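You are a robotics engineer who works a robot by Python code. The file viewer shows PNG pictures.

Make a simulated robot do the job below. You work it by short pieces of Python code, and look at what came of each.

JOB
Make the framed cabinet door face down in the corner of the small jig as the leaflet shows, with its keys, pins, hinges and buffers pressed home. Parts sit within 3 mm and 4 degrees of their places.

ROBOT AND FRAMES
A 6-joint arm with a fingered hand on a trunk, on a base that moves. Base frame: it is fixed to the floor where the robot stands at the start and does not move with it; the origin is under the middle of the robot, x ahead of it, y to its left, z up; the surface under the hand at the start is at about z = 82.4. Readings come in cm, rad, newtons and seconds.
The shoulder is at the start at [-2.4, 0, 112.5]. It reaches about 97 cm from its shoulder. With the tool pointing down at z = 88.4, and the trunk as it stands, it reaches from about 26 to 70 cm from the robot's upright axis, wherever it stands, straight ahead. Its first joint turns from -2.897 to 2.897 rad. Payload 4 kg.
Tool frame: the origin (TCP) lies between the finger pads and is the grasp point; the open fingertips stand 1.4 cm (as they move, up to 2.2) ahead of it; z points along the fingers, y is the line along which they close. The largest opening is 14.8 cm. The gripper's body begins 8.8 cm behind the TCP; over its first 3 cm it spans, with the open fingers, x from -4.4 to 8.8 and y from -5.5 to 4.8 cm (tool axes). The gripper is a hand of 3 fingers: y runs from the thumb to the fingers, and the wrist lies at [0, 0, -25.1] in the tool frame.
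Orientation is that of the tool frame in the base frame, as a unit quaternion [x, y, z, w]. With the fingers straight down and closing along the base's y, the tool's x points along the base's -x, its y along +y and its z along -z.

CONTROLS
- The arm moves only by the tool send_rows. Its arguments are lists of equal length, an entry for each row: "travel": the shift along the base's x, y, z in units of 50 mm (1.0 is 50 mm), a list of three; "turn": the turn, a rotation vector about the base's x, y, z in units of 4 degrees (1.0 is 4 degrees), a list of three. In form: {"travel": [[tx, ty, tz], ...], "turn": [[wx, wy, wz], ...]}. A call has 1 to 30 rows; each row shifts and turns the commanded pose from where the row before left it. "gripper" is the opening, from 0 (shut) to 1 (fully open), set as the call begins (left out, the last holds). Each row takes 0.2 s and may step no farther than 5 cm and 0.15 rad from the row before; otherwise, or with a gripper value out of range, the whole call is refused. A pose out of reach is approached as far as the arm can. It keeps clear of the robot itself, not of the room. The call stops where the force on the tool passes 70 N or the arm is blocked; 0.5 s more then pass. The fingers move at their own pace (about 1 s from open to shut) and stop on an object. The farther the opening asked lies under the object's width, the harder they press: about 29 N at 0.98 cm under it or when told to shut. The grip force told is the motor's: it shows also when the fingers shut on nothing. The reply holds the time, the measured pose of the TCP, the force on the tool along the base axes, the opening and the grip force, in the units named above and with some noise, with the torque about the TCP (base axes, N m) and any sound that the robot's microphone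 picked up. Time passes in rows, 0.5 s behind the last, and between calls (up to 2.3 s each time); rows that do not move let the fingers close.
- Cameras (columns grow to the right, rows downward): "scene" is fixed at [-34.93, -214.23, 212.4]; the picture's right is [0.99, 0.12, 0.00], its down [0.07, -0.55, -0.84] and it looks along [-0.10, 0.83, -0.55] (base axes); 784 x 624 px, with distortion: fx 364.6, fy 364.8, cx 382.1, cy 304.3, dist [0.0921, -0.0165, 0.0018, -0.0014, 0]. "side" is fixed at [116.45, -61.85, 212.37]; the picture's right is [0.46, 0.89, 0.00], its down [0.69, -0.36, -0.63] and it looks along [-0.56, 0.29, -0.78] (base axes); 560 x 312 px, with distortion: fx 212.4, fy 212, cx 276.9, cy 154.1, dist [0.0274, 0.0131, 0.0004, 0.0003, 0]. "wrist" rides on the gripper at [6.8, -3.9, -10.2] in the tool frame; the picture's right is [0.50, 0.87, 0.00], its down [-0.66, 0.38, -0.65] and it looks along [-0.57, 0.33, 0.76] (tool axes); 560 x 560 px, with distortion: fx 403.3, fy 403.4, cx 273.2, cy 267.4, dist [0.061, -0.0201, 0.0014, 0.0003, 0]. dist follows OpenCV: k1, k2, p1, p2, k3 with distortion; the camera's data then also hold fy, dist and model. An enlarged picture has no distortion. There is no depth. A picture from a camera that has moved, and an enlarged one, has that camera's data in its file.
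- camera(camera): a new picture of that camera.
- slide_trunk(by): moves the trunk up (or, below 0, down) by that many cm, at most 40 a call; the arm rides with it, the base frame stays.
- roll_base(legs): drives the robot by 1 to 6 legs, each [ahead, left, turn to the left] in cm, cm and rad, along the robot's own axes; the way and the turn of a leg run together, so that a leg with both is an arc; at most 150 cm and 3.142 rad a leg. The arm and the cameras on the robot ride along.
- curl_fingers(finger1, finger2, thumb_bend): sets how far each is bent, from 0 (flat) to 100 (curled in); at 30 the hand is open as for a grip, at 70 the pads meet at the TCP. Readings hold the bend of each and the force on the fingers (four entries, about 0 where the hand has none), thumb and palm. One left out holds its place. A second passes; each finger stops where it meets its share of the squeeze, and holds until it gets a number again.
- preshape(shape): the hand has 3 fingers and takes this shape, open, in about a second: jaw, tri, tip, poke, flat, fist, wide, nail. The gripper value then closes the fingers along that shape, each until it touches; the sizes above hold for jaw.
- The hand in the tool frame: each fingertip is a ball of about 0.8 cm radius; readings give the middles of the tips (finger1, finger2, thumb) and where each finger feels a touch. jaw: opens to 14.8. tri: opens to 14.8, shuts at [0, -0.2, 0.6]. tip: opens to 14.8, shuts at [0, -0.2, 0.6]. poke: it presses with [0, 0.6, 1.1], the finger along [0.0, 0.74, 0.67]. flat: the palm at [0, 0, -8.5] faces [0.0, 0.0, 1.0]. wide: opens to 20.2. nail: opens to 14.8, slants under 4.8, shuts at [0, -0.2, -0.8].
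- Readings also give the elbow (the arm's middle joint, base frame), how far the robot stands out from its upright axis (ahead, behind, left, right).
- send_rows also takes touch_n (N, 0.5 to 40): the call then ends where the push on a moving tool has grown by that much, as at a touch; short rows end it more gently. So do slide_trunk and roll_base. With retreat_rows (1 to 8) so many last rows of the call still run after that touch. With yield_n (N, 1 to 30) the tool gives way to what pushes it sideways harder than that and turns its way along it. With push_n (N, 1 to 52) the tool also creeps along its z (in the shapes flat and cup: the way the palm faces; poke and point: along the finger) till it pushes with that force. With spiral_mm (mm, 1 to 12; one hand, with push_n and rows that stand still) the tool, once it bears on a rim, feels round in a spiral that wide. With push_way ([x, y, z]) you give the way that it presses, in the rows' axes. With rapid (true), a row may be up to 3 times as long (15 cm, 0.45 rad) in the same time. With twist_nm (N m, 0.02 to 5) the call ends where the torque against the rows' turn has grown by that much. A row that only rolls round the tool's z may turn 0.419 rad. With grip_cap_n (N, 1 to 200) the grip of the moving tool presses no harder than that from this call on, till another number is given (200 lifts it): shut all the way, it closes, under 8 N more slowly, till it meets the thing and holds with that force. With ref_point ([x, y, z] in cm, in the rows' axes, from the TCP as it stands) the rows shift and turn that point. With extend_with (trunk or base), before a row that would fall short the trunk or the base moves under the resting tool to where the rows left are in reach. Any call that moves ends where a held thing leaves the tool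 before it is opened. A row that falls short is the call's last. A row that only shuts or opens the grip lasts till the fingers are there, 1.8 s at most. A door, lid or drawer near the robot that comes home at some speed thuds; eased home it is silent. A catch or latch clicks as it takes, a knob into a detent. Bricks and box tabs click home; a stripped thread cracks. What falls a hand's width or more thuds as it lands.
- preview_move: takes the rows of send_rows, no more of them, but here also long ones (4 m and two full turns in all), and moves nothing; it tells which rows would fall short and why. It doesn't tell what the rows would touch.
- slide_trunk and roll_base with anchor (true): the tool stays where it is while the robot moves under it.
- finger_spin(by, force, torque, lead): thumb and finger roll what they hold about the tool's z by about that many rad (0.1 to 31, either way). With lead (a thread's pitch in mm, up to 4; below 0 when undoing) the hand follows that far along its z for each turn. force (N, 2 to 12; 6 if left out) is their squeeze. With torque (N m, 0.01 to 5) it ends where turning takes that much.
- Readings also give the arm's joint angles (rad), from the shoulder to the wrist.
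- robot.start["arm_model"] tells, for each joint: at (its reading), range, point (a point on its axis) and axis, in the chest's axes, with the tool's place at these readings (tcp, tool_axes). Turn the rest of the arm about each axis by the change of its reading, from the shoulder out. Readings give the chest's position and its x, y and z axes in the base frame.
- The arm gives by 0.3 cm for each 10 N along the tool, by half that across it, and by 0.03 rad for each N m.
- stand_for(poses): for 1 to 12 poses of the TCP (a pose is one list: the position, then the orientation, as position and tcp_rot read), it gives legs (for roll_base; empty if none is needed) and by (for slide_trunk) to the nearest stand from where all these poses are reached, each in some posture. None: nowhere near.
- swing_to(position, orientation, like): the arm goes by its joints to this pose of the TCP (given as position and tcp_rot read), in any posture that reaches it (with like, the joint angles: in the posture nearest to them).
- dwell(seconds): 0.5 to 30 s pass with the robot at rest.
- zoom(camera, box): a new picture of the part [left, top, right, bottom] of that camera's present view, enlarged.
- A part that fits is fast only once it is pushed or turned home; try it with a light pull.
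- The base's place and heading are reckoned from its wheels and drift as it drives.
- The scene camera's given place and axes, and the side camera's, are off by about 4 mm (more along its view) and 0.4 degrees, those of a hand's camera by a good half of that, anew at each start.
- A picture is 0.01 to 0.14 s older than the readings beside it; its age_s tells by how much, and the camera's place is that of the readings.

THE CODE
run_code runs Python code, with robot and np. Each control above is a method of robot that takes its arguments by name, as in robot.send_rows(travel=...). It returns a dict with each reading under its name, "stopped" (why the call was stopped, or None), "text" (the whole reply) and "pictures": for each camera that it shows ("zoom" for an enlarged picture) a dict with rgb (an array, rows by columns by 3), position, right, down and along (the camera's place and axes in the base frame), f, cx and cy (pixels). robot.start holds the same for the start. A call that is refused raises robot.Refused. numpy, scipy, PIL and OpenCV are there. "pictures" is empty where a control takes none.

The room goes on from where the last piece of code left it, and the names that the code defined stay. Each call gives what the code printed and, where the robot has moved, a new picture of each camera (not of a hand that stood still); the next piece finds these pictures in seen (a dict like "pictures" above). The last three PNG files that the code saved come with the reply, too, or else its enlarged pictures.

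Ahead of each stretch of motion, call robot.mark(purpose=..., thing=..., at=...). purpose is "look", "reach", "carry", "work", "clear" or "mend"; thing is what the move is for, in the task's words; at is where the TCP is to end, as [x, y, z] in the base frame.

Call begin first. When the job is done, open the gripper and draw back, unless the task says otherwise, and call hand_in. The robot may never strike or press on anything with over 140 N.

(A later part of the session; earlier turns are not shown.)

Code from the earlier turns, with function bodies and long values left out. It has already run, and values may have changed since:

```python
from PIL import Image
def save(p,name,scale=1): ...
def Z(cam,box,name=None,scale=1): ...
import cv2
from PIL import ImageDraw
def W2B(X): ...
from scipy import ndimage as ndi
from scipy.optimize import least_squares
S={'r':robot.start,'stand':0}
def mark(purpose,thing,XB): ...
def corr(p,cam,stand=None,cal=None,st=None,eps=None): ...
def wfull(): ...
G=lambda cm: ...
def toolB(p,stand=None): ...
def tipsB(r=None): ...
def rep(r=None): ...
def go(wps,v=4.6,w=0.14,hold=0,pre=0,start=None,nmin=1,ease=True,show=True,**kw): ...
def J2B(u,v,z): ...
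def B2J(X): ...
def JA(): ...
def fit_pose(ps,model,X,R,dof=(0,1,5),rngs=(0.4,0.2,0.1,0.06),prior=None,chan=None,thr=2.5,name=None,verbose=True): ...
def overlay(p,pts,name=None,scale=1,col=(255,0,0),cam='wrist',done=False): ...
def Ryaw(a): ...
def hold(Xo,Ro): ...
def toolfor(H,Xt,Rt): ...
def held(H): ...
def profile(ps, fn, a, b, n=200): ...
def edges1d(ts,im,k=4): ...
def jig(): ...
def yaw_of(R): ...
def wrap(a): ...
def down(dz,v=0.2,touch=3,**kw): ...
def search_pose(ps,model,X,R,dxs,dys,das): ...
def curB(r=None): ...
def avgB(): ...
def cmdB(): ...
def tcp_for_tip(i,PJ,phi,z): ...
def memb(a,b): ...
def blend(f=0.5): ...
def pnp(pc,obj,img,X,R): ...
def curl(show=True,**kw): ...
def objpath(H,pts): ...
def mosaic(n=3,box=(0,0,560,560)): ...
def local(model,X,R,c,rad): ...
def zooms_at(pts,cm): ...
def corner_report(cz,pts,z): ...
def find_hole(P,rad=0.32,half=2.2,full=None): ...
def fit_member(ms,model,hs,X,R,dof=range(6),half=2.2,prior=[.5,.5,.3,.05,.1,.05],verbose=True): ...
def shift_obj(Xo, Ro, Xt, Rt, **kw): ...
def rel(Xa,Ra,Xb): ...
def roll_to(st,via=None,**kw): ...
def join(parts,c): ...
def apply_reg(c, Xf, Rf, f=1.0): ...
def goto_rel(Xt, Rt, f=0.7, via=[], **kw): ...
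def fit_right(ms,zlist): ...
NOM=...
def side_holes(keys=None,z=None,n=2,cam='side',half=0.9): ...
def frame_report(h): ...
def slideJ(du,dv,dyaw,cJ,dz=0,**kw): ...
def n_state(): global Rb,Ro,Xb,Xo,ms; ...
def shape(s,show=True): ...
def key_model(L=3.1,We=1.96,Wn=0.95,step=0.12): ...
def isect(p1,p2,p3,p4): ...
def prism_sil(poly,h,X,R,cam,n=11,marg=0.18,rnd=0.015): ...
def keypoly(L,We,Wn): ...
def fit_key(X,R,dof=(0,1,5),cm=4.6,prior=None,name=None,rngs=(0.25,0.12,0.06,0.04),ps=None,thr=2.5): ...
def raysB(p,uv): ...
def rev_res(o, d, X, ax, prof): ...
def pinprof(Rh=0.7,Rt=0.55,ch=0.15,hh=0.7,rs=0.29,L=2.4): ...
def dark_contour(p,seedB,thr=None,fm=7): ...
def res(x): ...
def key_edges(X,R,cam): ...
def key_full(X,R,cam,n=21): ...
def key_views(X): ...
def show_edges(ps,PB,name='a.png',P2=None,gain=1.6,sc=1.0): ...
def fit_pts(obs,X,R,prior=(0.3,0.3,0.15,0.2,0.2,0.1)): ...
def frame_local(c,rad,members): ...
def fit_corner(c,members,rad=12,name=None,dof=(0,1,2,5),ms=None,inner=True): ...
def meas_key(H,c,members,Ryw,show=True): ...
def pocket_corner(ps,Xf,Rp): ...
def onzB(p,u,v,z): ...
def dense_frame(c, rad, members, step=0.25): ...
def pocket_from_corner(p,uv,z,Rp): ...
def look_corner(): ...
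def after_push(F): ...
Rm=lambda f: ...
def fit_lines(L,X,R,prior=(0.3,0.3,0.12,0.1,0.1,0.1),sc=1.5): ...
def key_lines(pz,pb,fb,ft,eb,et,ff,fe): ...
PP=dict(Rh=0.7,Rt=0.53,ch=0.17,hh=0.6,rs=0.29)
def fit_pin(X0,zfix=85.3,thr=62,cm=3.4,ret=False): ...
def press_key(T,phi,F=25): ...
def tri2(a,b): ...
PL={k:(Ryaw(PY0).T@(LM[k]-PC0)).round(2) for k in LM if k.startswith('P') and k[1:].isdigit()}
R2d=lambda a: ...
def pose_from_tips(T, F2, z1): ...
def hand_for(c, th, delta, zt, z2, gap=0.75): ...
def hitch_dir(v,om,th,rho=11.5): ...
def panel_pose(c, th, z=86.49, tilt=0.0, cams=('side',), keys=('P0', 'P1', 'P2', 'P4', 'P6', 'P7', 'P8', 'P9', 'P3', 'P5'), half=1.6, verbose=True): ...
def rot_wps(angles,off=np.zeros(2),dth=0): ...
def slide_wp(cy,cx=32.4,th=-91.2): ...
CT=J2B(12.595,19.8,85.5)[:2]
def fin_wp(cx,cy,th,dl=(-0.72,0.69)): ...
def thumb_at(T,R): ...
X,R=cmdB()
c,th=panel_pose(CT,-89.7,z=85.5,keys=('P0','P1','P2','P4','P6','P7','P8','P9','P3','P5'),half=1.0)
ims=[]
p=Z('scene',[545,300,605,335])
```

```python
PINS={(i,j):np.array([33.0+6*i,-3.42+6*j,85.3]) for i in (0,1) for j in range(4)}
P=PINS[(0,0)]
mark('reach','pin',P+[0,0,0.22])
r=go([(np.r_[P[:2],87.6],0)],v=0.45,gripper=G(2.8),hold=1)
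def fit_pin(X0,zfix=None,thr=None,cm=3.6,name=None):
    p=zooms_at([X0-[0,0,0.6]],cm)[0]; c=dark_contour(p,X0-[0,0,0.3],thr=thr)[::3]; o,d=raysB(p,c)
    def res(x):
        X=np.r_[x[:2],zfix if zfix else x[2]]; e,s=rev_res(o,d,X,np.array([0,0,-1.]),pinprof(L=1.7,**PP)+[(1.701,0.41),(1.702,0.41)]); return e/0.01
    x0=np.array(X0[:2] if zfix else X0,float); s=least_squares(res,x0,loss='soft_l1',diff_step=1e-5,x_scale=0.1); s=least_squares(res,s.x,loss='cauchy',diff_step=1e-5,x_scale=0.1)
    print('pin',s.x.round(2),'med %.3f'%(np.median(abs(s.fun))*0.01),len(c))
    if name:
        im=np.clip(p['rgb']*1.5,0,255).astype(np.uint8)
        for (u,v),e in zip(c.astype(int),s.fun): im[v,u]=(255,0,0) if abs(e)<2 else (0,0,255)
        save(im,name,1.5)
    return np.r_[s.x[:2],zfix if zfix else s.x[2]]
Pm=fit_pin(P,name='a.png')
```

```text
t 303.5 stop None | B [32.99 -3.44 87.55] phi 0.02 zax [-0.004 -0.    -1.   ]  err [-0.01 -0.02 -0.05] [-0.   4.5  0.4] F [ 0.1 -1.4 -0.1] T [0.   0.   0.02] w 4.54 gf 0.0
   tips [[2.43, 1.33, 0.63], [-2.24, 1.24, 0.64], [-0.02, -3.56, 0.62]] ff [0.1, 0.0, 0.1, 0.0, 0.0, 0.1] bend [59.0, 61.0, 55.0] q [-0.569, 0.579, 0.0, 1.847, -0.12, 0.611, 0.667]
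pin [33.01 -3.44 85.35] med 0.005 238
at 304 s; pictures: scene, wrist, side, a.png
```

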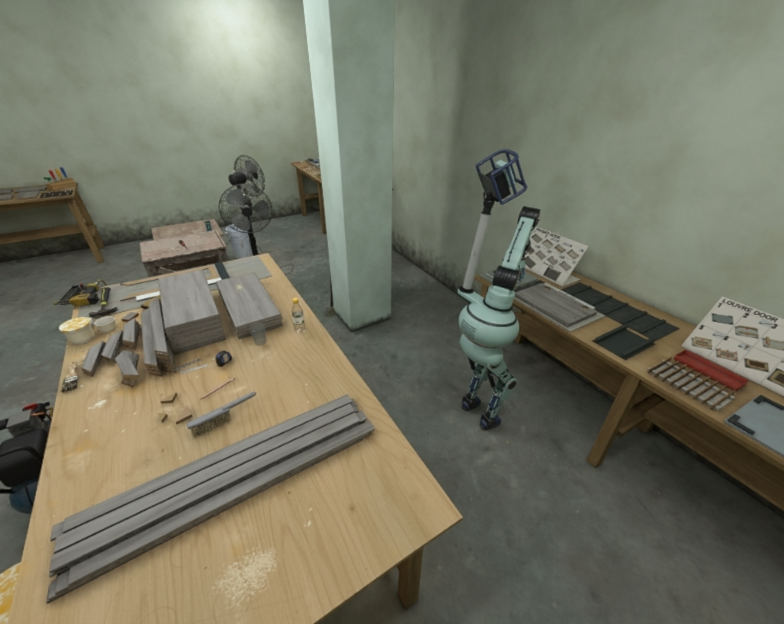

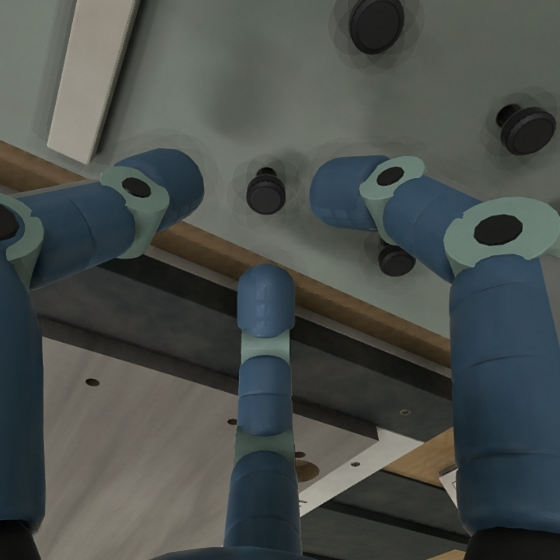

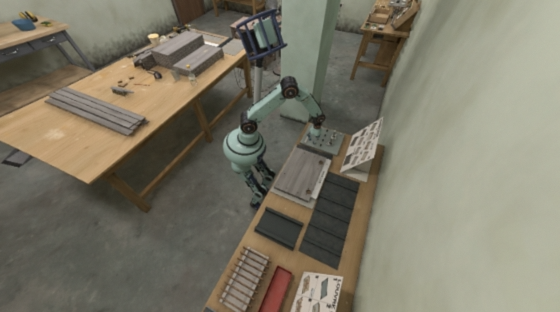

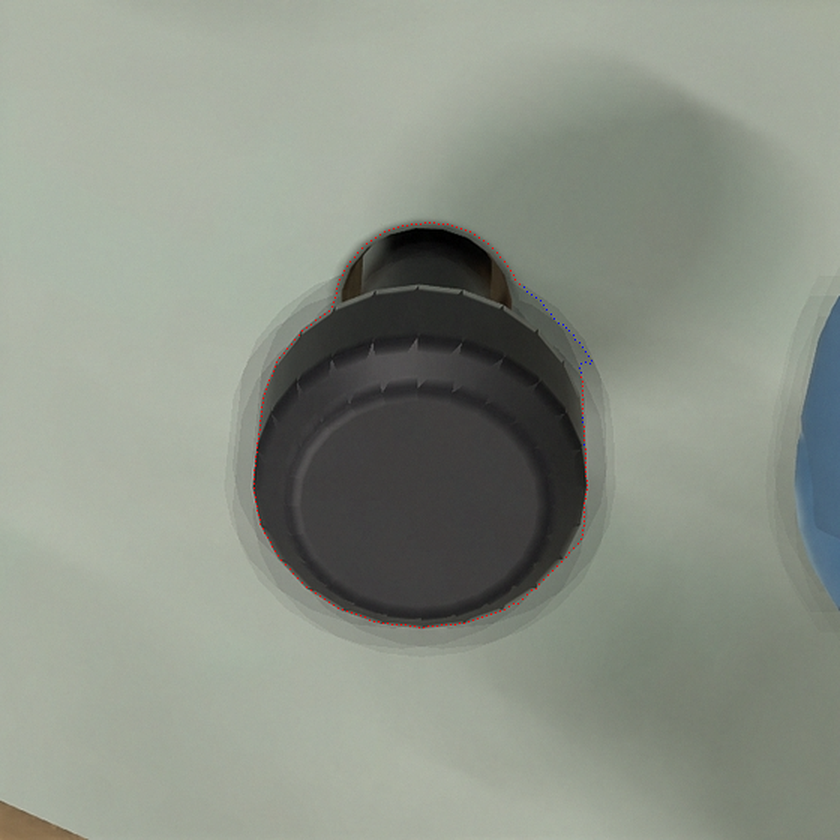

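```python
r=goto_rel(Pm+[0,0,0.24],0,v=0.7,f=0.7,gripper=G(2.2),hold=1)
Pm2=fit_pin(Pm,name='a.png'); X,R=curB(); print('in hand',(R.T@(Pm2-X)).round(2))
```

```text
t 305.1 stop None | B [33.04 -3.44 85.73] phi 0.06 zax [-0.005  0.001 -1.   ]  err [ 0.02 -0.02  0.11] [1.2 6.4 1.2] F [ 0.3 -0.1 -0.2] T [-0.02  0.01  0.  ] w 2.15 gf 0.0
   tips [[1.6, 0.84, 0.59], [-1.61, 0.87, 0.61], [0.09, -1.93, 0.61]] ff [0.1, 0.0, 0.0, 0.1, 0.0, 0.0] bend [64.0, 64.0, 64.0] q [-0.565, 0.618, 0.0, 1.848, -0.127, 0.572, 0.672]
pin [32.38 -1.97 88.2 ] med 0.081 306
in hand [ 1.48 -0.67 -2.46]
at 305 s; pictures: scene, wrist, side, a.png
```

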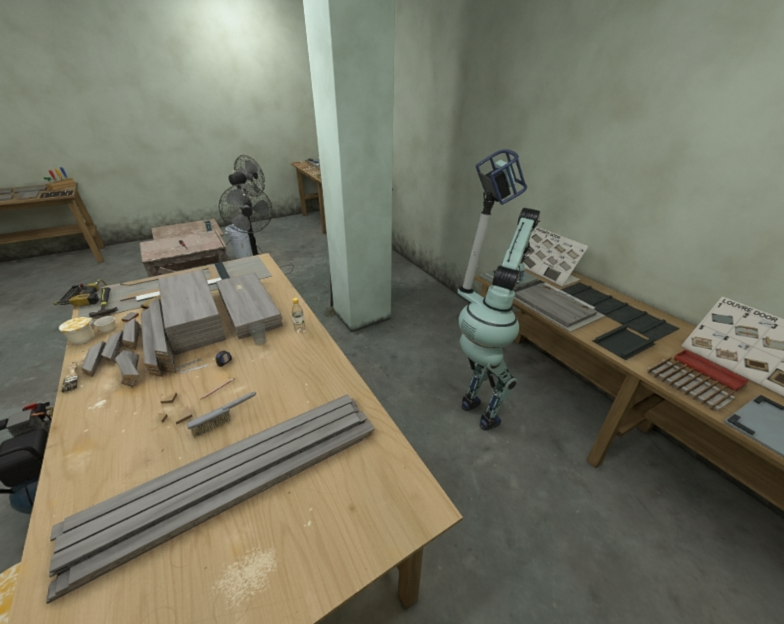

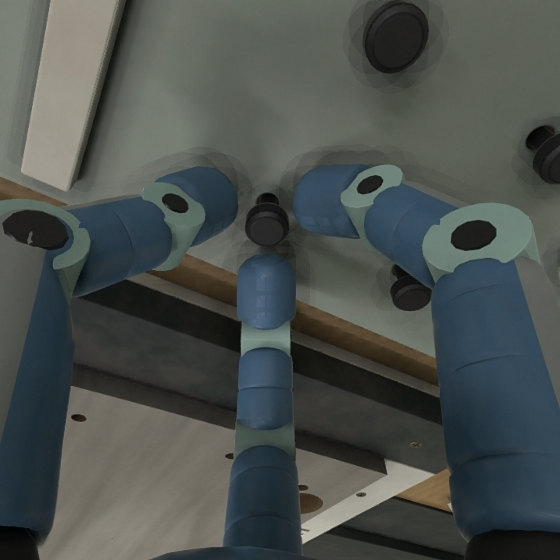

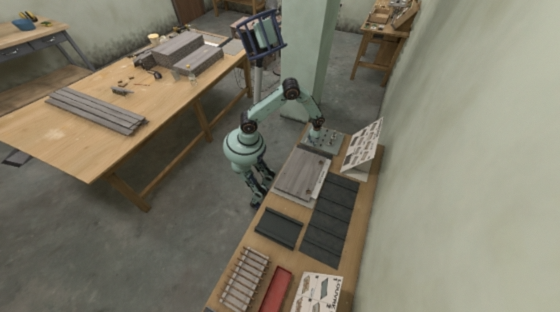

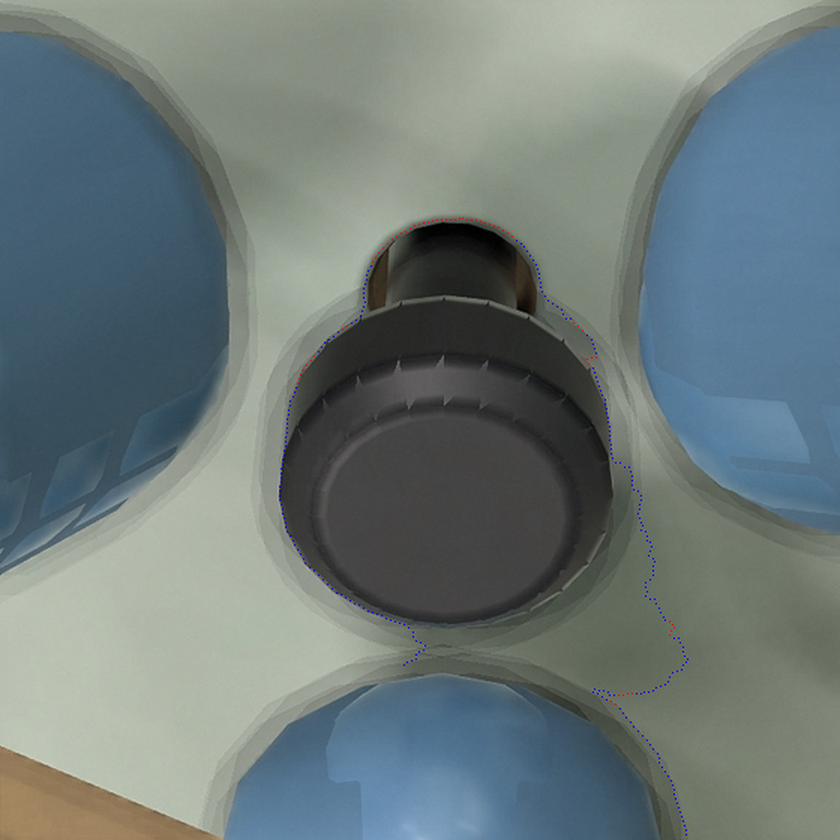

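```python
def head_model(X,cam,Rh=0.695,zt=-0.18,zb=-0.59,n=48):
    a0=np.arctan2(*(cam-X)[[1,0]]); t=np.linspace(0,2*np.pi,n,endpoint=False)+0.06; near=np.cos(t)>0
    N=np.c_[np.cos(t+a0),np.sin(t+a0),0*t]; P=N*Rh; P[:,2]=np.where(near,zb,zt); k=~(near&(abs(np.sin(t))<0.45)); return P[k],N[k]
def fit_head(X0,dof=(0,1,2),cm=3.2,name=None,rngs=(0.25,0.12,0.06,0.04),prior=(1,1,0.15,1,1,1),verbose=True):
    ps=zooms_at([X0-[0,0,0.5]],cm); m=head_model(X0,W2B(ps[0]['position']))
    X,R,info=fit_pose(ps,m,X0,np.eye(3),dof=dof,rngs=rngs,prior=list(prior),thr=1.5,verbose=verbose)
    if name: show_edges(ps,X+m[0],name,sc=1.5)
    return X,info
Pm2,info=fit_head(Pm,name='a.png'); X,R=curB(); print('in hand',(R.T@(Pm2-X)).round(2),info['sd'].round(3))
```

```text
fit n 29 inl 29 med 0.003 X [33.127 -3.455 85.361] yaw 0.00 normal [0. 0. 1.]
in hand [-0.01  0.09  0.37] [0.01  0.018 0.029]
at 305 s; pictures: a.png
```

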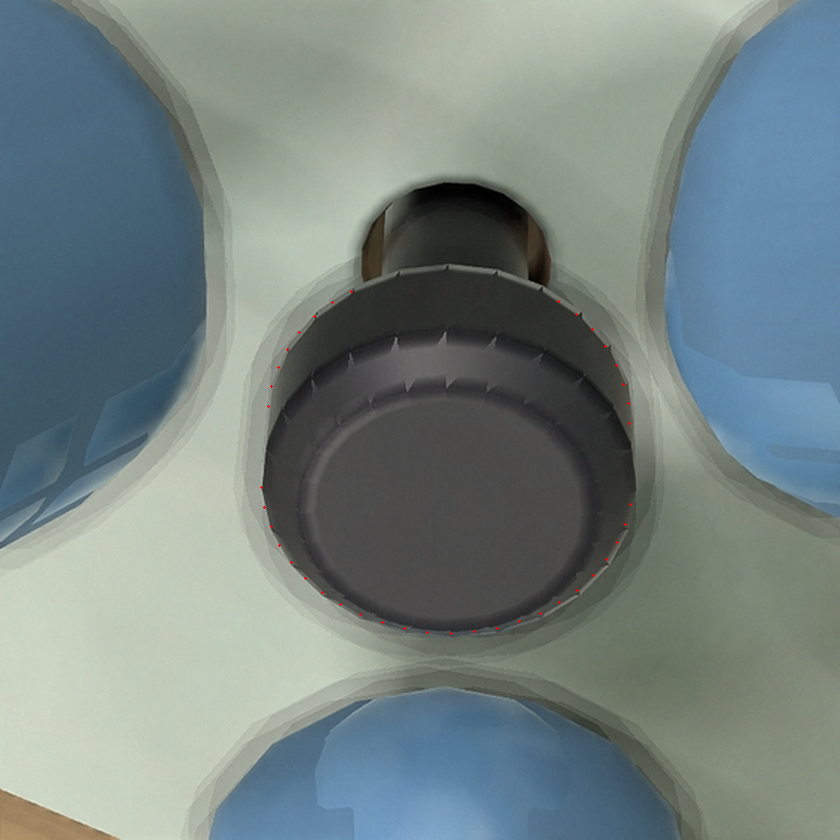

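```python
X,R=cmdB()
r=go([(X+[0.05,0,-0.13],R)],v=0.2,ease=False,gripper=0,grip_cap_n=10,hold=5)
Pm2,info=fit_head(Pm2,name='a.png'); X,R=curB(); print('in hand',(R.T@(Pm2-X)).round(2),info['sd'].round(3))
assert min(r['finger forces'][0],r['finger forces'][1],r['finger forces'][4])>2
mark('carry','pin',J2B(16.6,2.55,86.6))
X,R=cmdB()
r=go([(X+[0,0,2.3],R)],v=0.7)
p=Z('wrist',[215,140,325,250]); save(np.clip(p['rgb']*1.6,0,255).astype(np.uint8),'b.png',1.8)
```

```text
t 306.4 stop None | B [33.15 -3.36 85.64] phi 0.05 zax [-0.003 -0.    -1.   ]  err [0.08 0.07 0.14] [-0.4  5.1  1.1] F [-0.8 -0.2 -0.1] T [ 0.02 -0.01  0.01] w 0.91 gf 7.4
   tips [[1.15, 0.72, 0.56], [-1.07, 0.61, 0.52], [-0.03, -1.18, 0.58]] ff [7.4, 5.9, 0.0, 0.0, 7.4, 0.0] bend [67.0, 68.0, 68.0] q [-0.564, 0.62, 0.0, 1.847, -0.127, 0.571, 0.67]
   >> mean force: [-0.38, 0.23, 0.17]
   >> touch: [[0.77, 0.36, 0.57], [-0.64, 0.23, 0.41], [0.09, -0.64, 0.63]]
few edges 3
Traceback (most recent call last):
  File "code170", line 3, in <module>
    Pm2,info=fit_head(Pm2,name='a.png'); X,R=curB(); print('in hand',(R.T@(Pm2-X)).round(2),info['sd'].round(3))
                                                                                            ~~~~^^^^^^
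TypeError: 'NoneType' object is not subscriptable
at 306 s; pictures: scene, wrist, side, a.png
```

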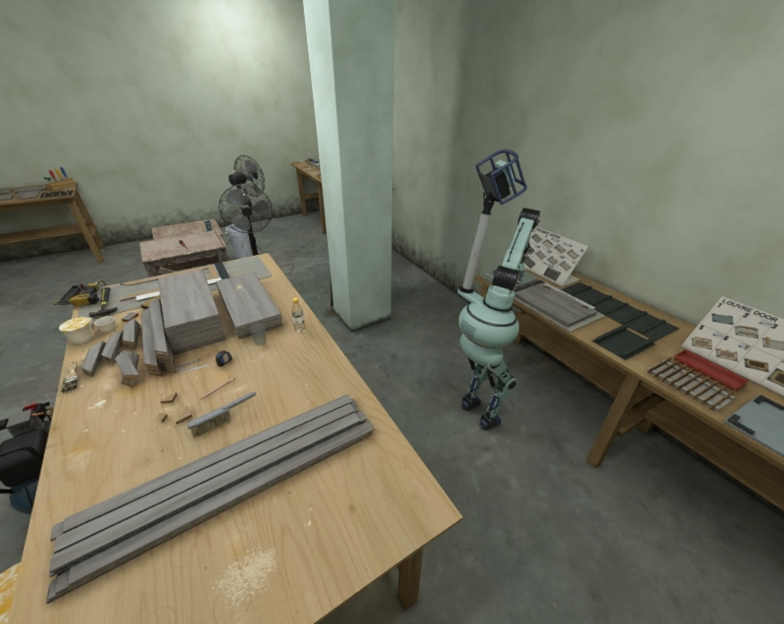

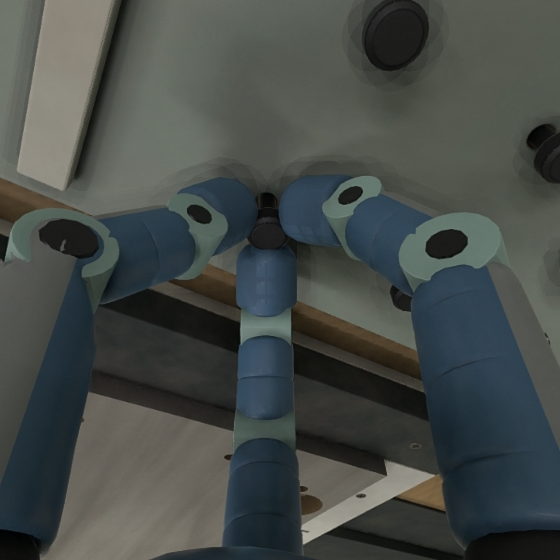

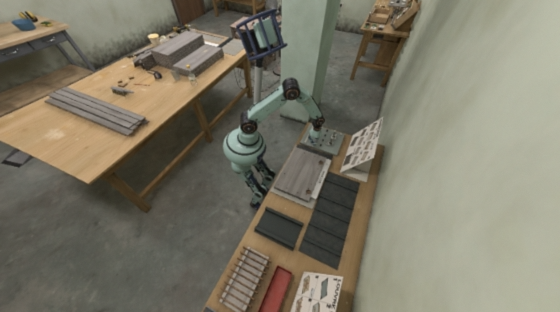

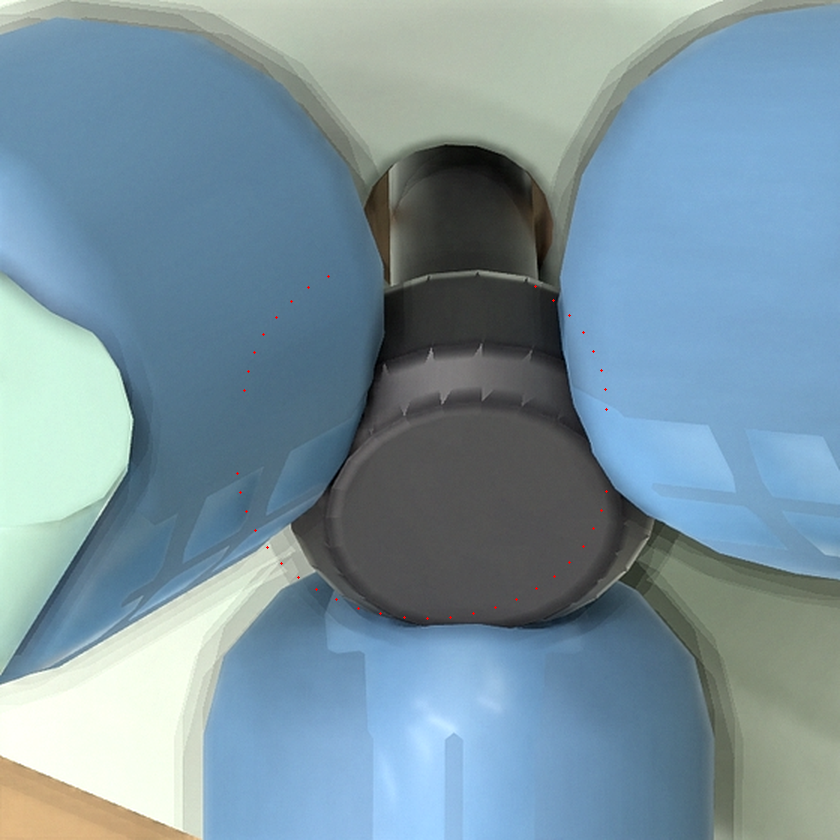

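```python
import inspect
print(PL); print(PP); print(NOM)
cP=np.array([34.73,-34.11]); thP=-89.70
HOLE={n:np.r_[cP+R2d(thP)@np.array(PL[k][:2]),85.5] for n,k in dict(Hb='P3',Ha='P5',Nb='P4',Na='P6',La='P7',Lb='P8',Ra='P0',Rb='P1').items()} if isinstance(PL,dict) else None
print(HOLE)
```

```text
{'P0': array([17.24,  4.  ,  0.  ]), 'P1': array([17.24, -4.  , -0.  ]), 'P2': array([ 17.19, -10.39,  -0.  ]), 'P3': array([ 7.  , 10.04,  0.  ]), 'P4': array([  6.99, -10.04,  -0.  ]), 'P5': array([-6.99, 10.05,  0.  ]), 'P6': array([ -7.01, -10.05,  -0.  ]), 'P7': array([-17.24,   4.  ,   0.  ]), 'P8': array([-17.24,  -4.  ,  -0.  ]), 'P9': array([-17.2, -10.4,   0. ]), 'P10': array([15.75,  9.39,  0.  ]), 'P11': array([11.25,  9.39,  0.  ]), 'P12': array([-11.24,   9.4 ,   0.  ]), 'P13': array([-15.75,   9.38,   0.  ])}
{'Rh': 0.7, 'Rt': 0.53, 'ch': 0.17, 'hh': 0.6, 'rs': 0.29}
{'Ha': (2.55, 12.8), 'Hb': (2.55, 26.8), 'Na': (22.65, 12.8), 'Nb': (22.65, 26.8), 'La': (8.6, 2.55), 'Lb': (16.6, 2.55), 'Ra': (8.6, 37.05), 'Rb': (16.6, 37.05)}
{'Hb': array([ 44.80651412, -41.05733497,  85.5       ]), 'Ha': array([ 44.74326285, -27.06747438,  85.5       ]), 'Nb': array([ 24.72673701, -41.15247326,  85.5       ]), 'Na': array([ 24.64343366, -27.15271753,  85.5       ]), 'La': array([ 38.63967715, -16.84929247,  85.5       ]), 'Lb': array([ 30.63978681, -16.89118018,  85.5       ]), 'Ra': array([ 38.82021319, -51.32881982,  85.5       ]), 'Rb': array([ 30.82032285, -51.37070753,  85.5       ])}
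at 306 s; pictures: none, as the robot has not moved
```

```python
rep()
p=robot.camera(camera='side')['pictures']['side']; save(p,'a.png',2)
p=wfull(); save(p,'b.png',1.5)
```

```text
t 306.4 stop None | B [33.15 -3.36 85.64] phi 0.05 zax [-0.003 -0.    -1.   ]  err [0.08 0.07 0.14] [-0.4  5.1  1.1] F [-0.8 -0.2 -0.1] T [ 0.02 -0.01  0.01] w 0.91 gf 7.4
   tips [[1.15, 0.72, 0.56], [-1.07, 0.61, 0.52], [-0.03, -1.18, 0.58]] ff [7.4, 5.9, 0.0, 0.0, 7.4, 0.0] bend [67.0, 68.0, 68.0] q [-0.564, 0.62, 0.0, 1.847, -0.127, 0.571, 0.67]
   >> mean force: [-0.38, 0.23, 0.17]
   >> touch: [[0.77, 0.36, 0.57], [-0.64, 0.23, 0.41], [0.09, -0.64, 0.63]]
at 306 s; pictures: a.png, b.png
```

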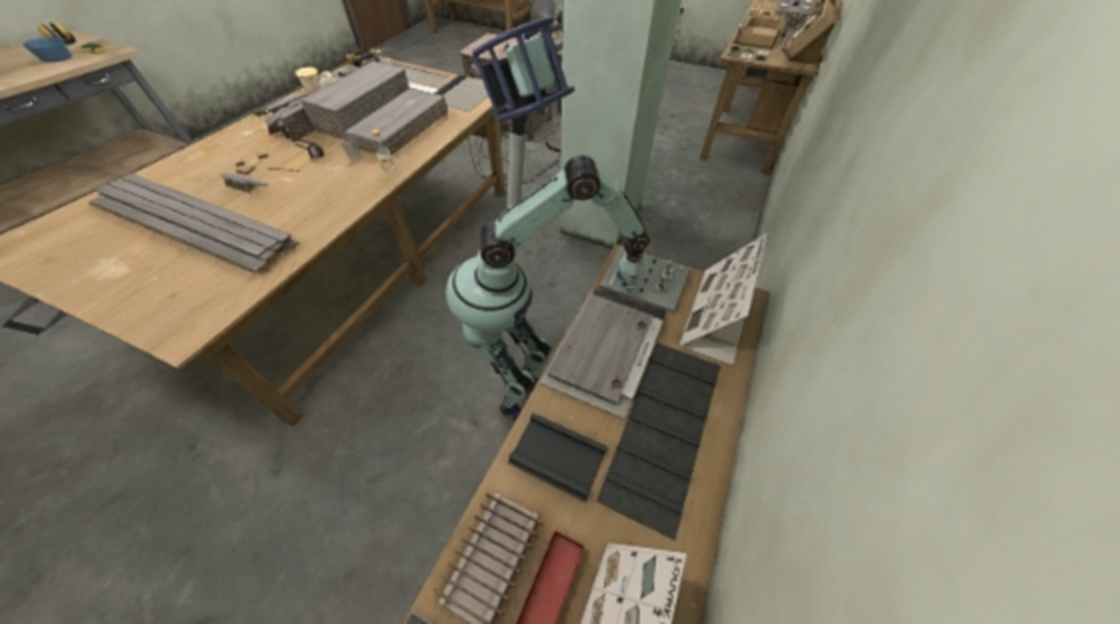

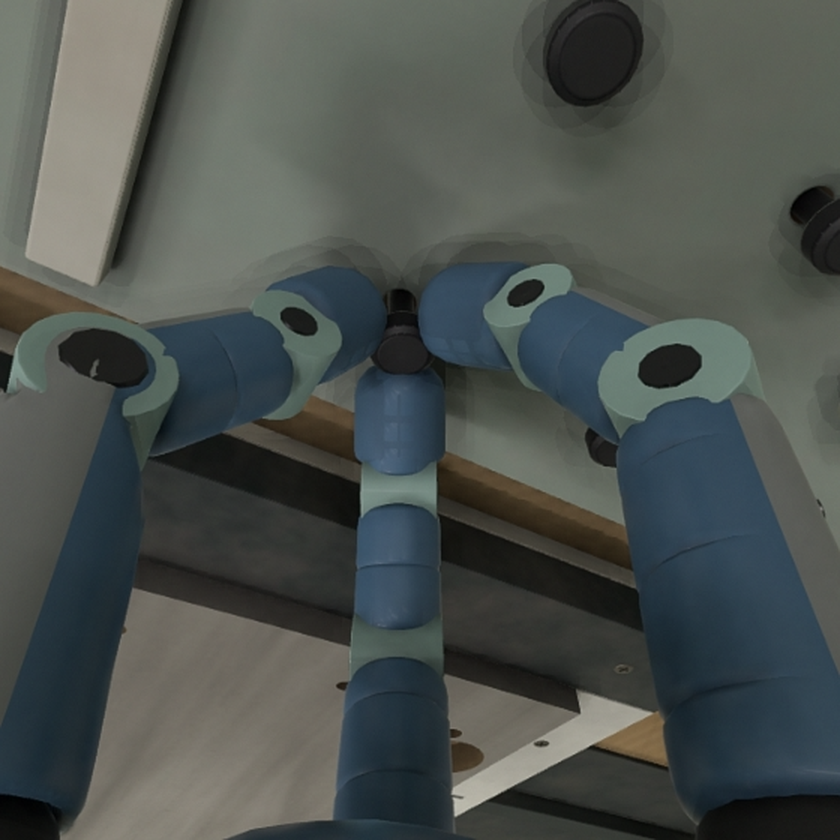

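```python
p0=Z('wrist',[215,140,325,250],'a.png',1.4); X0,R0=curB()
X,R=cmdB(); mark('carry','pin',np.r_[HOLE['Lb'][:2],87.0])
go([(X+[0,0,2.0],R),(X+[0,0,4.2],R)],v=[0.8,1.6])
p1=Z('wrist',[215,140,325,250],'b.png',1.4)
```

```text
t 308.1 stop None | B [32.94 -3.55 89.8 ] phi 0.10 zax [-0.004  0.001 -1.   ]  err [-0.13 -0.12  0.1 ] [1.3 5.9 2. ] F [-0.1 -0.5  0.2] T [ 0.01 -0.02 -0.01] w 0.91 gf 7.6
   tips [[1.17, 0.65, 0.59], [-1.07, 0.61, 0.52], [-0.03, -1.18, 0.58]] ff [7.6, 5.5, 0.0, 0.0, 7.9, 0.0] bend [67.0, 68.0, 68.0] q [-0.571, 0.534, 0.0, 1.85, -0.113, 0.653, 0.66]
   >> touch: [[0.69, 0.45, 0.57], [-0.47, 0.27, 0.43], [0.06, -0.7, 0.62]]
at 308 s; pictures: scene, wrist, side, a.png, b.png
```

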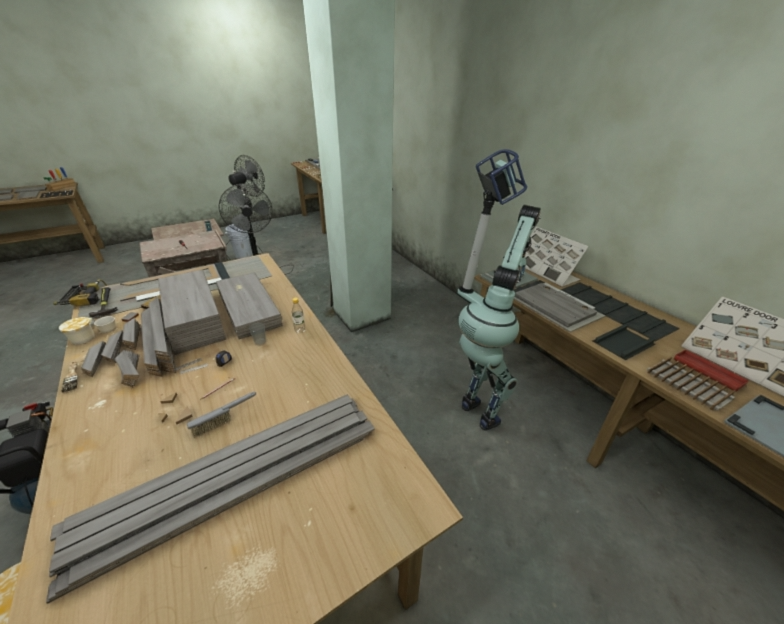

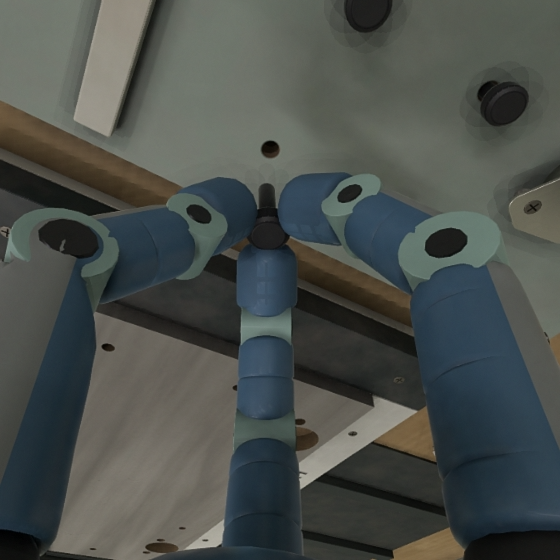

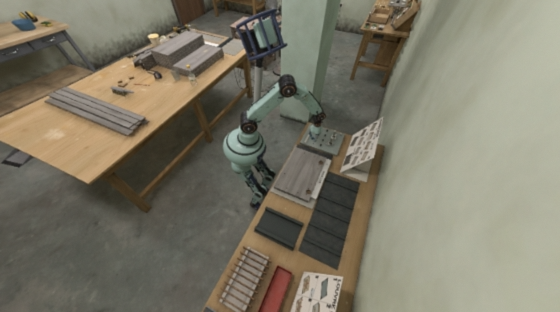

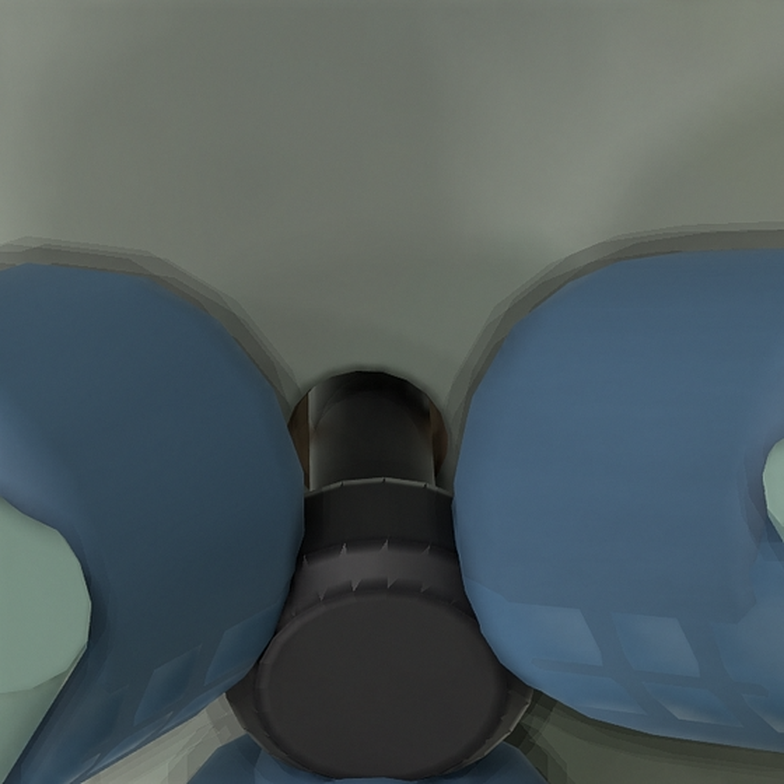

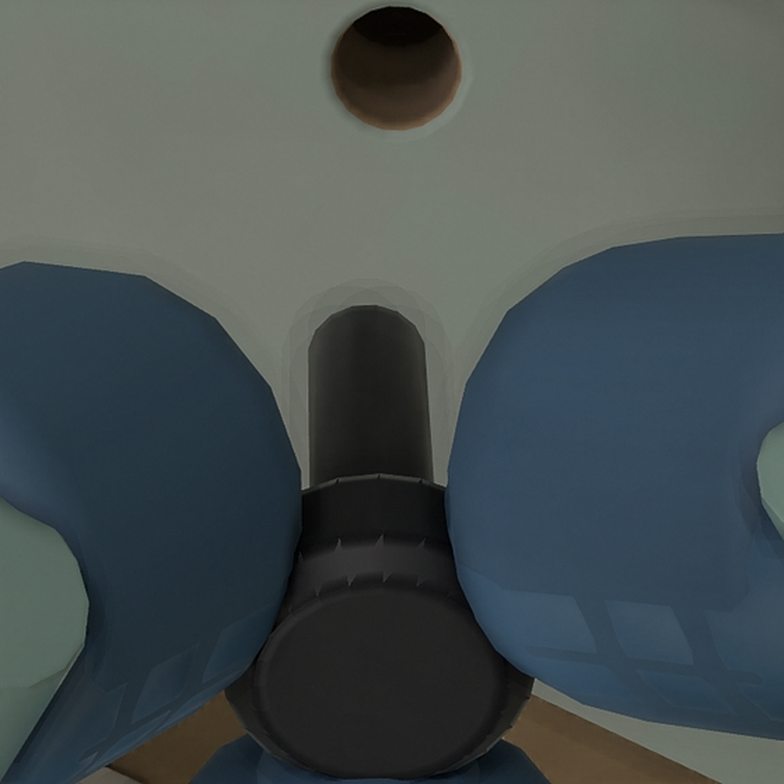

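```python
def toolcam(p):
    # picture with its camera in the tool frame (calibrated)
    q=corr(p,'wrist'); X,R=toolB(p); o=R.T@(W2B(q['position'])-X)
    ax=[R.T@W2B(q[k]) for k in ('right','down','along')]
    return o,np.array(ax),q['f'],q['cx'],q['cy']
def tray_(tc,uv):
    o,A,f,cx,cy=tc; uv=np.array(uv,float); d=np.c_[(uv[:,0]-cx)/f,(uv[:,1]-cy)/f,np.ones(len(uv))]@A
    return o,d/np.linalg.norm(d,axis=1,keepdims=True)
def tproj(tc,P):
    o,A,f,cx,cy=tc; c=(np.array(P)-o)@A.T; return np.stack([cx+f*c[...,0]/c[...,2],cy+f*c[...,1]/c[...,2]],-1)
pz=robot.zoom(camera='wrist',box=[220,160,314,254])['pictures']['zoom']; tc=toolcam(pz); print(tc)
g=pz['rgb'].astype(float); save(np.clip((g/255)**0.6*400,0,255).astype(np.uint8),'a.png',2)
```

```text
(array([ 6.51886298, -3.43093738, -9.89846608]), array([[ 0.50055726,  0.86570204,  0.00155187],
       [-0.65487078,  0.37982382, -0.6533591 ],
       [-0.56620375,  0.32602737,  0.75704654]]), 2403.9, 316.7, 638.9)
at 308 s; pictures: a.png
```

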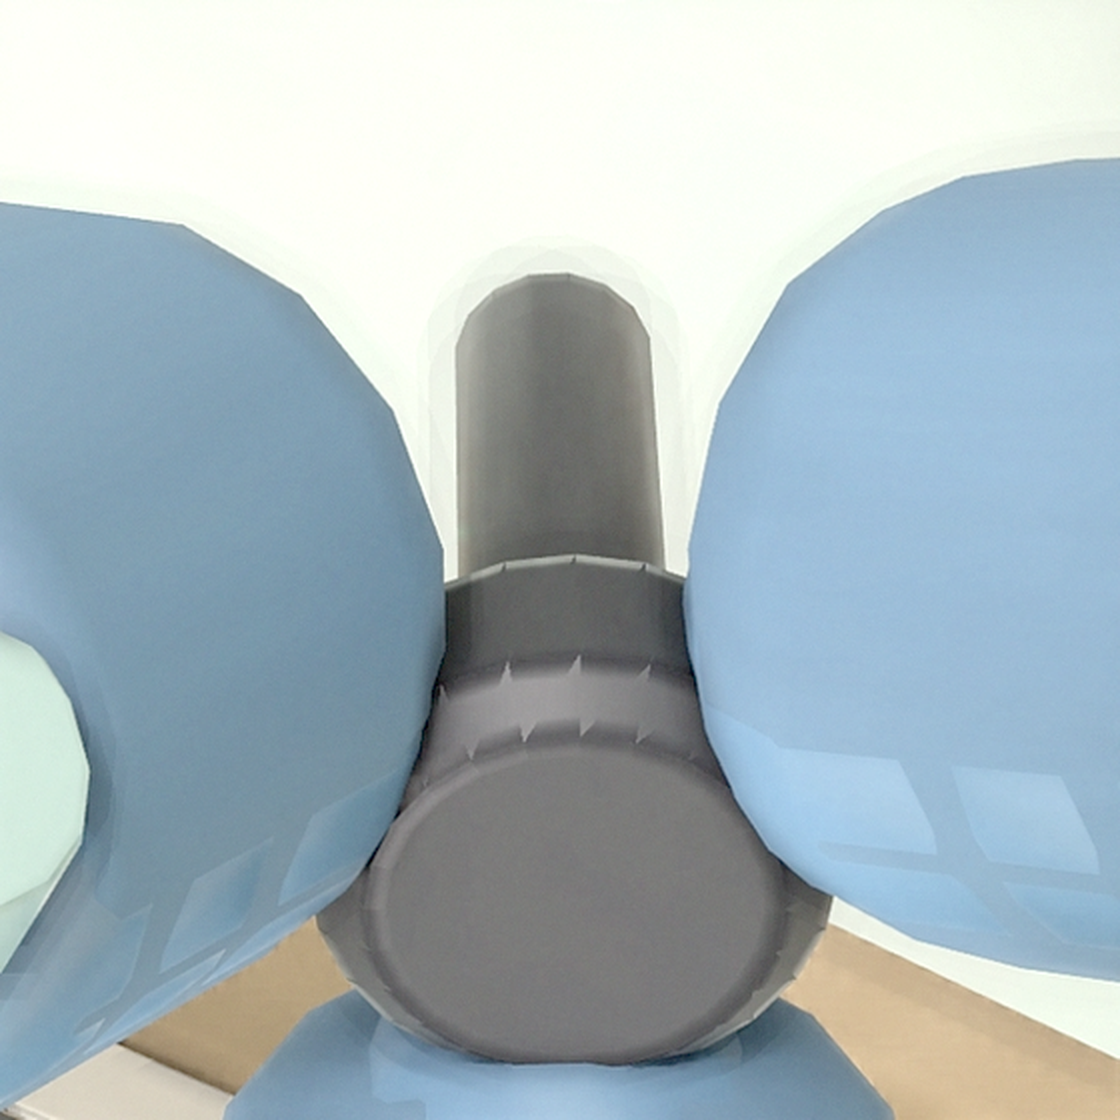

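```python
def pin_pts(x,o,L,rs=0.29):
    X=x[:3]; a=np.r_[x[3],x[4],1.0]; a/=np.linalg.norm(a); e1=o-X; e1-=a*(e1@a); dist=np.linalg.norm(e1); e1/=dist; e2=np.cross(a,e1)
    P=[];T=[];K=[]
    def ring(s,r,ts,k):
        for t in np.radians(ts):
            P.append(X+s*a+r*(np.cos(t)*e1+np.sin(t)*e2)); T.append(-np.sin(t)*e1+np.cos(t)*e2); K.append(k)
    ring(L,rs,np.linspace(-75,75,21),0)
    for sg in (-1,1):
        t=np.arccos(rs/dist)*sg
        for s in np.linspace(1.55,L-0.1,10): P.append(X+s*a+rs*(np.cos(t)*e1+np.sin(t)*e2)); T.append(a*sg); K.append(1)
    ring(0.6,0.7,np.r_[np.linspace(-22,22,10)],2)
    ring(0.17,0.7,np.r_[np.linspace(104,126,7),-np.linspace(104,126,7)],3)
    ring(0.03,0.595,np.linspace(160,200,8),4)
    return np.array(P),np.array(T),np.array(K)
def img_edges(f32,uv,n,rng,thr=1.2):
    ts=np.arange(-rng,rng+0.01,0.5); Q=(uv[:,None,:]+ts[None,:,None]*n[:,None,:]).astype(np.float32)
    V=cv2.remap(f32,Q[...,0],Q[...,1],cv2.INTER_LINEAR,borderMode=cv2.BORDER_REPLICATE)
    g=np.linalg.norm(np.gradient(ndi.gaussian_filter1d(V,1.5,axis=1,mode='nearest'),axis=1),axis=2)*2
    k=(g*np.exp(-0.5*(ts/rng/0.9)**2))[:,1:-1].argmax(1)+1; i=np.arange(len(k))
    o=np.clip(0.5*(g[i,k-1]-g[i,k+1])/(g[i,k-1]-2*g[i,k]+g[i,k+1]-1e-9),-1,1)
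    return ts[k]+0.5*o,g[i,k]>thr
PIN=dict(L=2.9,rs=0.29,off=None,x=np.array([0.03,0.03,0.27,0,0]))
def pin_fit(pz=None,x0=None,free=(0,1,2,3,4),fitL=False,name='a.png',rngs=(22,10,5,3),use=(0,1,2,3,4)):
    pz=pz or robot.zoom(camera='wrist',box=[220,160,314,254])['pictures']['zoom']; tc=toolcam(pz); f32=cv2.GaussianBlur(pz['rgb'].astype(np.float32),(0,0),0.8)
    x=np.r_[PIN['x'] if x0 is None else x0,PIN['L'],PIN['rs']]; free=list(free)+([5,6] if fitL else []); x00=x.copy()
    for rng in rngs:
        P,T,K=pin_pts(x,tc[0],x[5],x[6]); uv=tproj(tc,P); t=tproj(tc,P+0.01*T)-uv; t/=np.linalg.norm(t,axis=1,keepdims=True); n=np.c_[-t[:,1],t[:,0]]
        d,ok=img_edges(f32,uv,n,rng); ok&=np.isin(K,use); Q=uv+d[:,None]*n; off=0 if PIN['off'] is None else PIN['off']
        def res(y,all=False):
            z=x.copy(); z[free]=y; e=((Q-tproj(tc,pin_pts(z,tc[0],z[5],z[6])[0]))*n).sum(1)-off
            return e if all else np.r_[e[ok]/max(0.5,rng/6),(z-x00)[:3]/0.15]
        s=least_squares(res,x[free],loss='cauchy',x_scale=0.05); e=res(s.x,True); x[free]=s.x
    a=np.r_[x[3],x[4],1.0]; a/=np.linalg.norm(a); tip=x[:3]+x[5]*a
    print('head',x[:3].round(3),'tilt deg',np.degrees(x[3:5]).round(1),'L %.3f rs %.3f'%(x[5],x[6]),'tip',tip.round(3),'res',[round(float(np.median(abs(e[ok&(K==k)]))),2) if (ok&(K==k)).any() else None for k in range(5)])
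    if name:
        im=Image.fromarray(np.clip((pz['rgb']/255)**0.6*330,0,255).astype(np.uint8)).resize((840,840),Image.LANCZOS); dr=ImageDraw.Draw(im)
        for u,v in (tproj(tc,pin_pts(x,tc[0],x[5],x[6])[0])+0.5)*1.5-0.5: dr.ellipse([u-1.5,v-1.5,u+1.5,v+1.5],fill=(255,0,0))
        for u,v in (Q[ok]+0.5)*1.5-0.5: dr.ellipse([u-1,v-1,u+1,v+1],fill=(0,255,0))
        im.save(name)
    return x,tip,a,e,K
# start values from the picture
o,d=tray_(tc,[[289,440],[277,172]])
for z in (0.2,0.3): print(o+d[0]*(z-o[2])/d[0,2])
for z in (2.8,3.0,3.2): print(o+d[1]*(z-o[2])/d[1,2])
print(np.mean(S['r']['fingertips'],0))
```

```text
[0.07214263 0.1127929  0.2       ]
[0.00830402 0.14788466 0.3       ]
[ 0.09324174 -0.01240362  2.8       ]
[-0.00796137  0.04143807  3.        ]
[-0.10916448  0.09527975  3.2       ]
[0.02333333 0.02666667 0.56333333]
at 308 s; pictures: none, as the robot has not moved
```

```python
PIN['L']=2.7
x,tip,a,e,K=pin_fit(pz,x0=[0.04,0.12,0.25,0,-0.025],free=(0,1,2,3,4),fitL=True,rngs=(14,8,4,3))
print(e.round(1))
```

```text
head [ 0.164  0.051 -0.004] tilt deg [-0.7 -1.9] L 2.638 rs 0.289 tip [ 0.132 -0.037  2.632] res [0.16, 0.05, 0.39, 0.7, 1.67]
[-0.2  0.2 -0.3 -0.1  0.2  0.  -0.   0.4 -0.2  0.   0.3 -0.   0.   0.3
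 -0.2 -0.2  0.2 -0.4 -0.2  0.  -0.5 -0.1 -0.   0.   0.1 -0.   0.   0.
 -0.   0.   0.1 -0.3 -0.2 -0.2 -0.2 -0.  -0.   0.1  0.   0.   0.1 -0.2
 -0.5  1.8 -1.2  0.2  0.4  1.5  1.1 -1.5 -0.2  1.8  0.9 -0.1  0.7 -0.1
 -0.7 -1.   1.2 -0.1  0.2  1.  -0.4 -1.8  0.2 -0.2 -2.3 -0.8  1.7  2.2
  1.8  0.2 -1.6]
at 308 s; pictures: a.png
```

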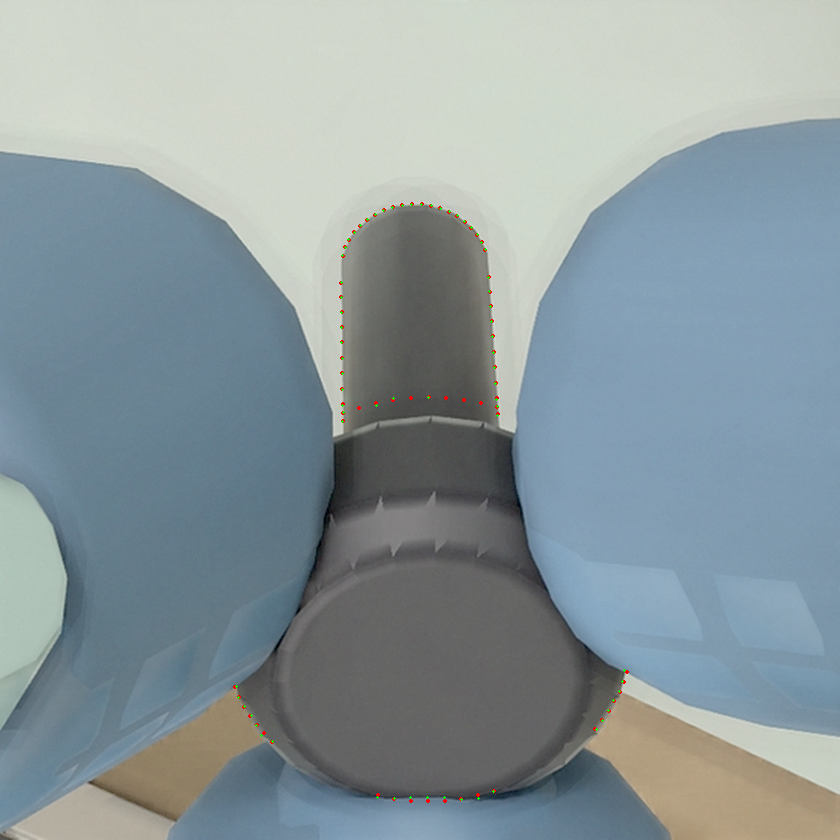

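```python
ims=[robot.zoom(camera='wrist',box=[220,160,314,254])['pictures']['zoom']['rgb'].astype(float) for _ in range(4)]
g=np.mean(ims,0).mean(2); sub=g[260:550,140:430]; lo,hi=np.percentile(sub[120:250,80:210],50)-14,np.percentile(sub[120:250,80:210],50)+16
print(lo,hi); save(np.clip((sub-lo)/(hi-lo)*255,0,255).astype(np.uint8),'a.png',4)
```

```text
24.416666666666664 54.416666666666664
at 308 s; pictures: a.png
```

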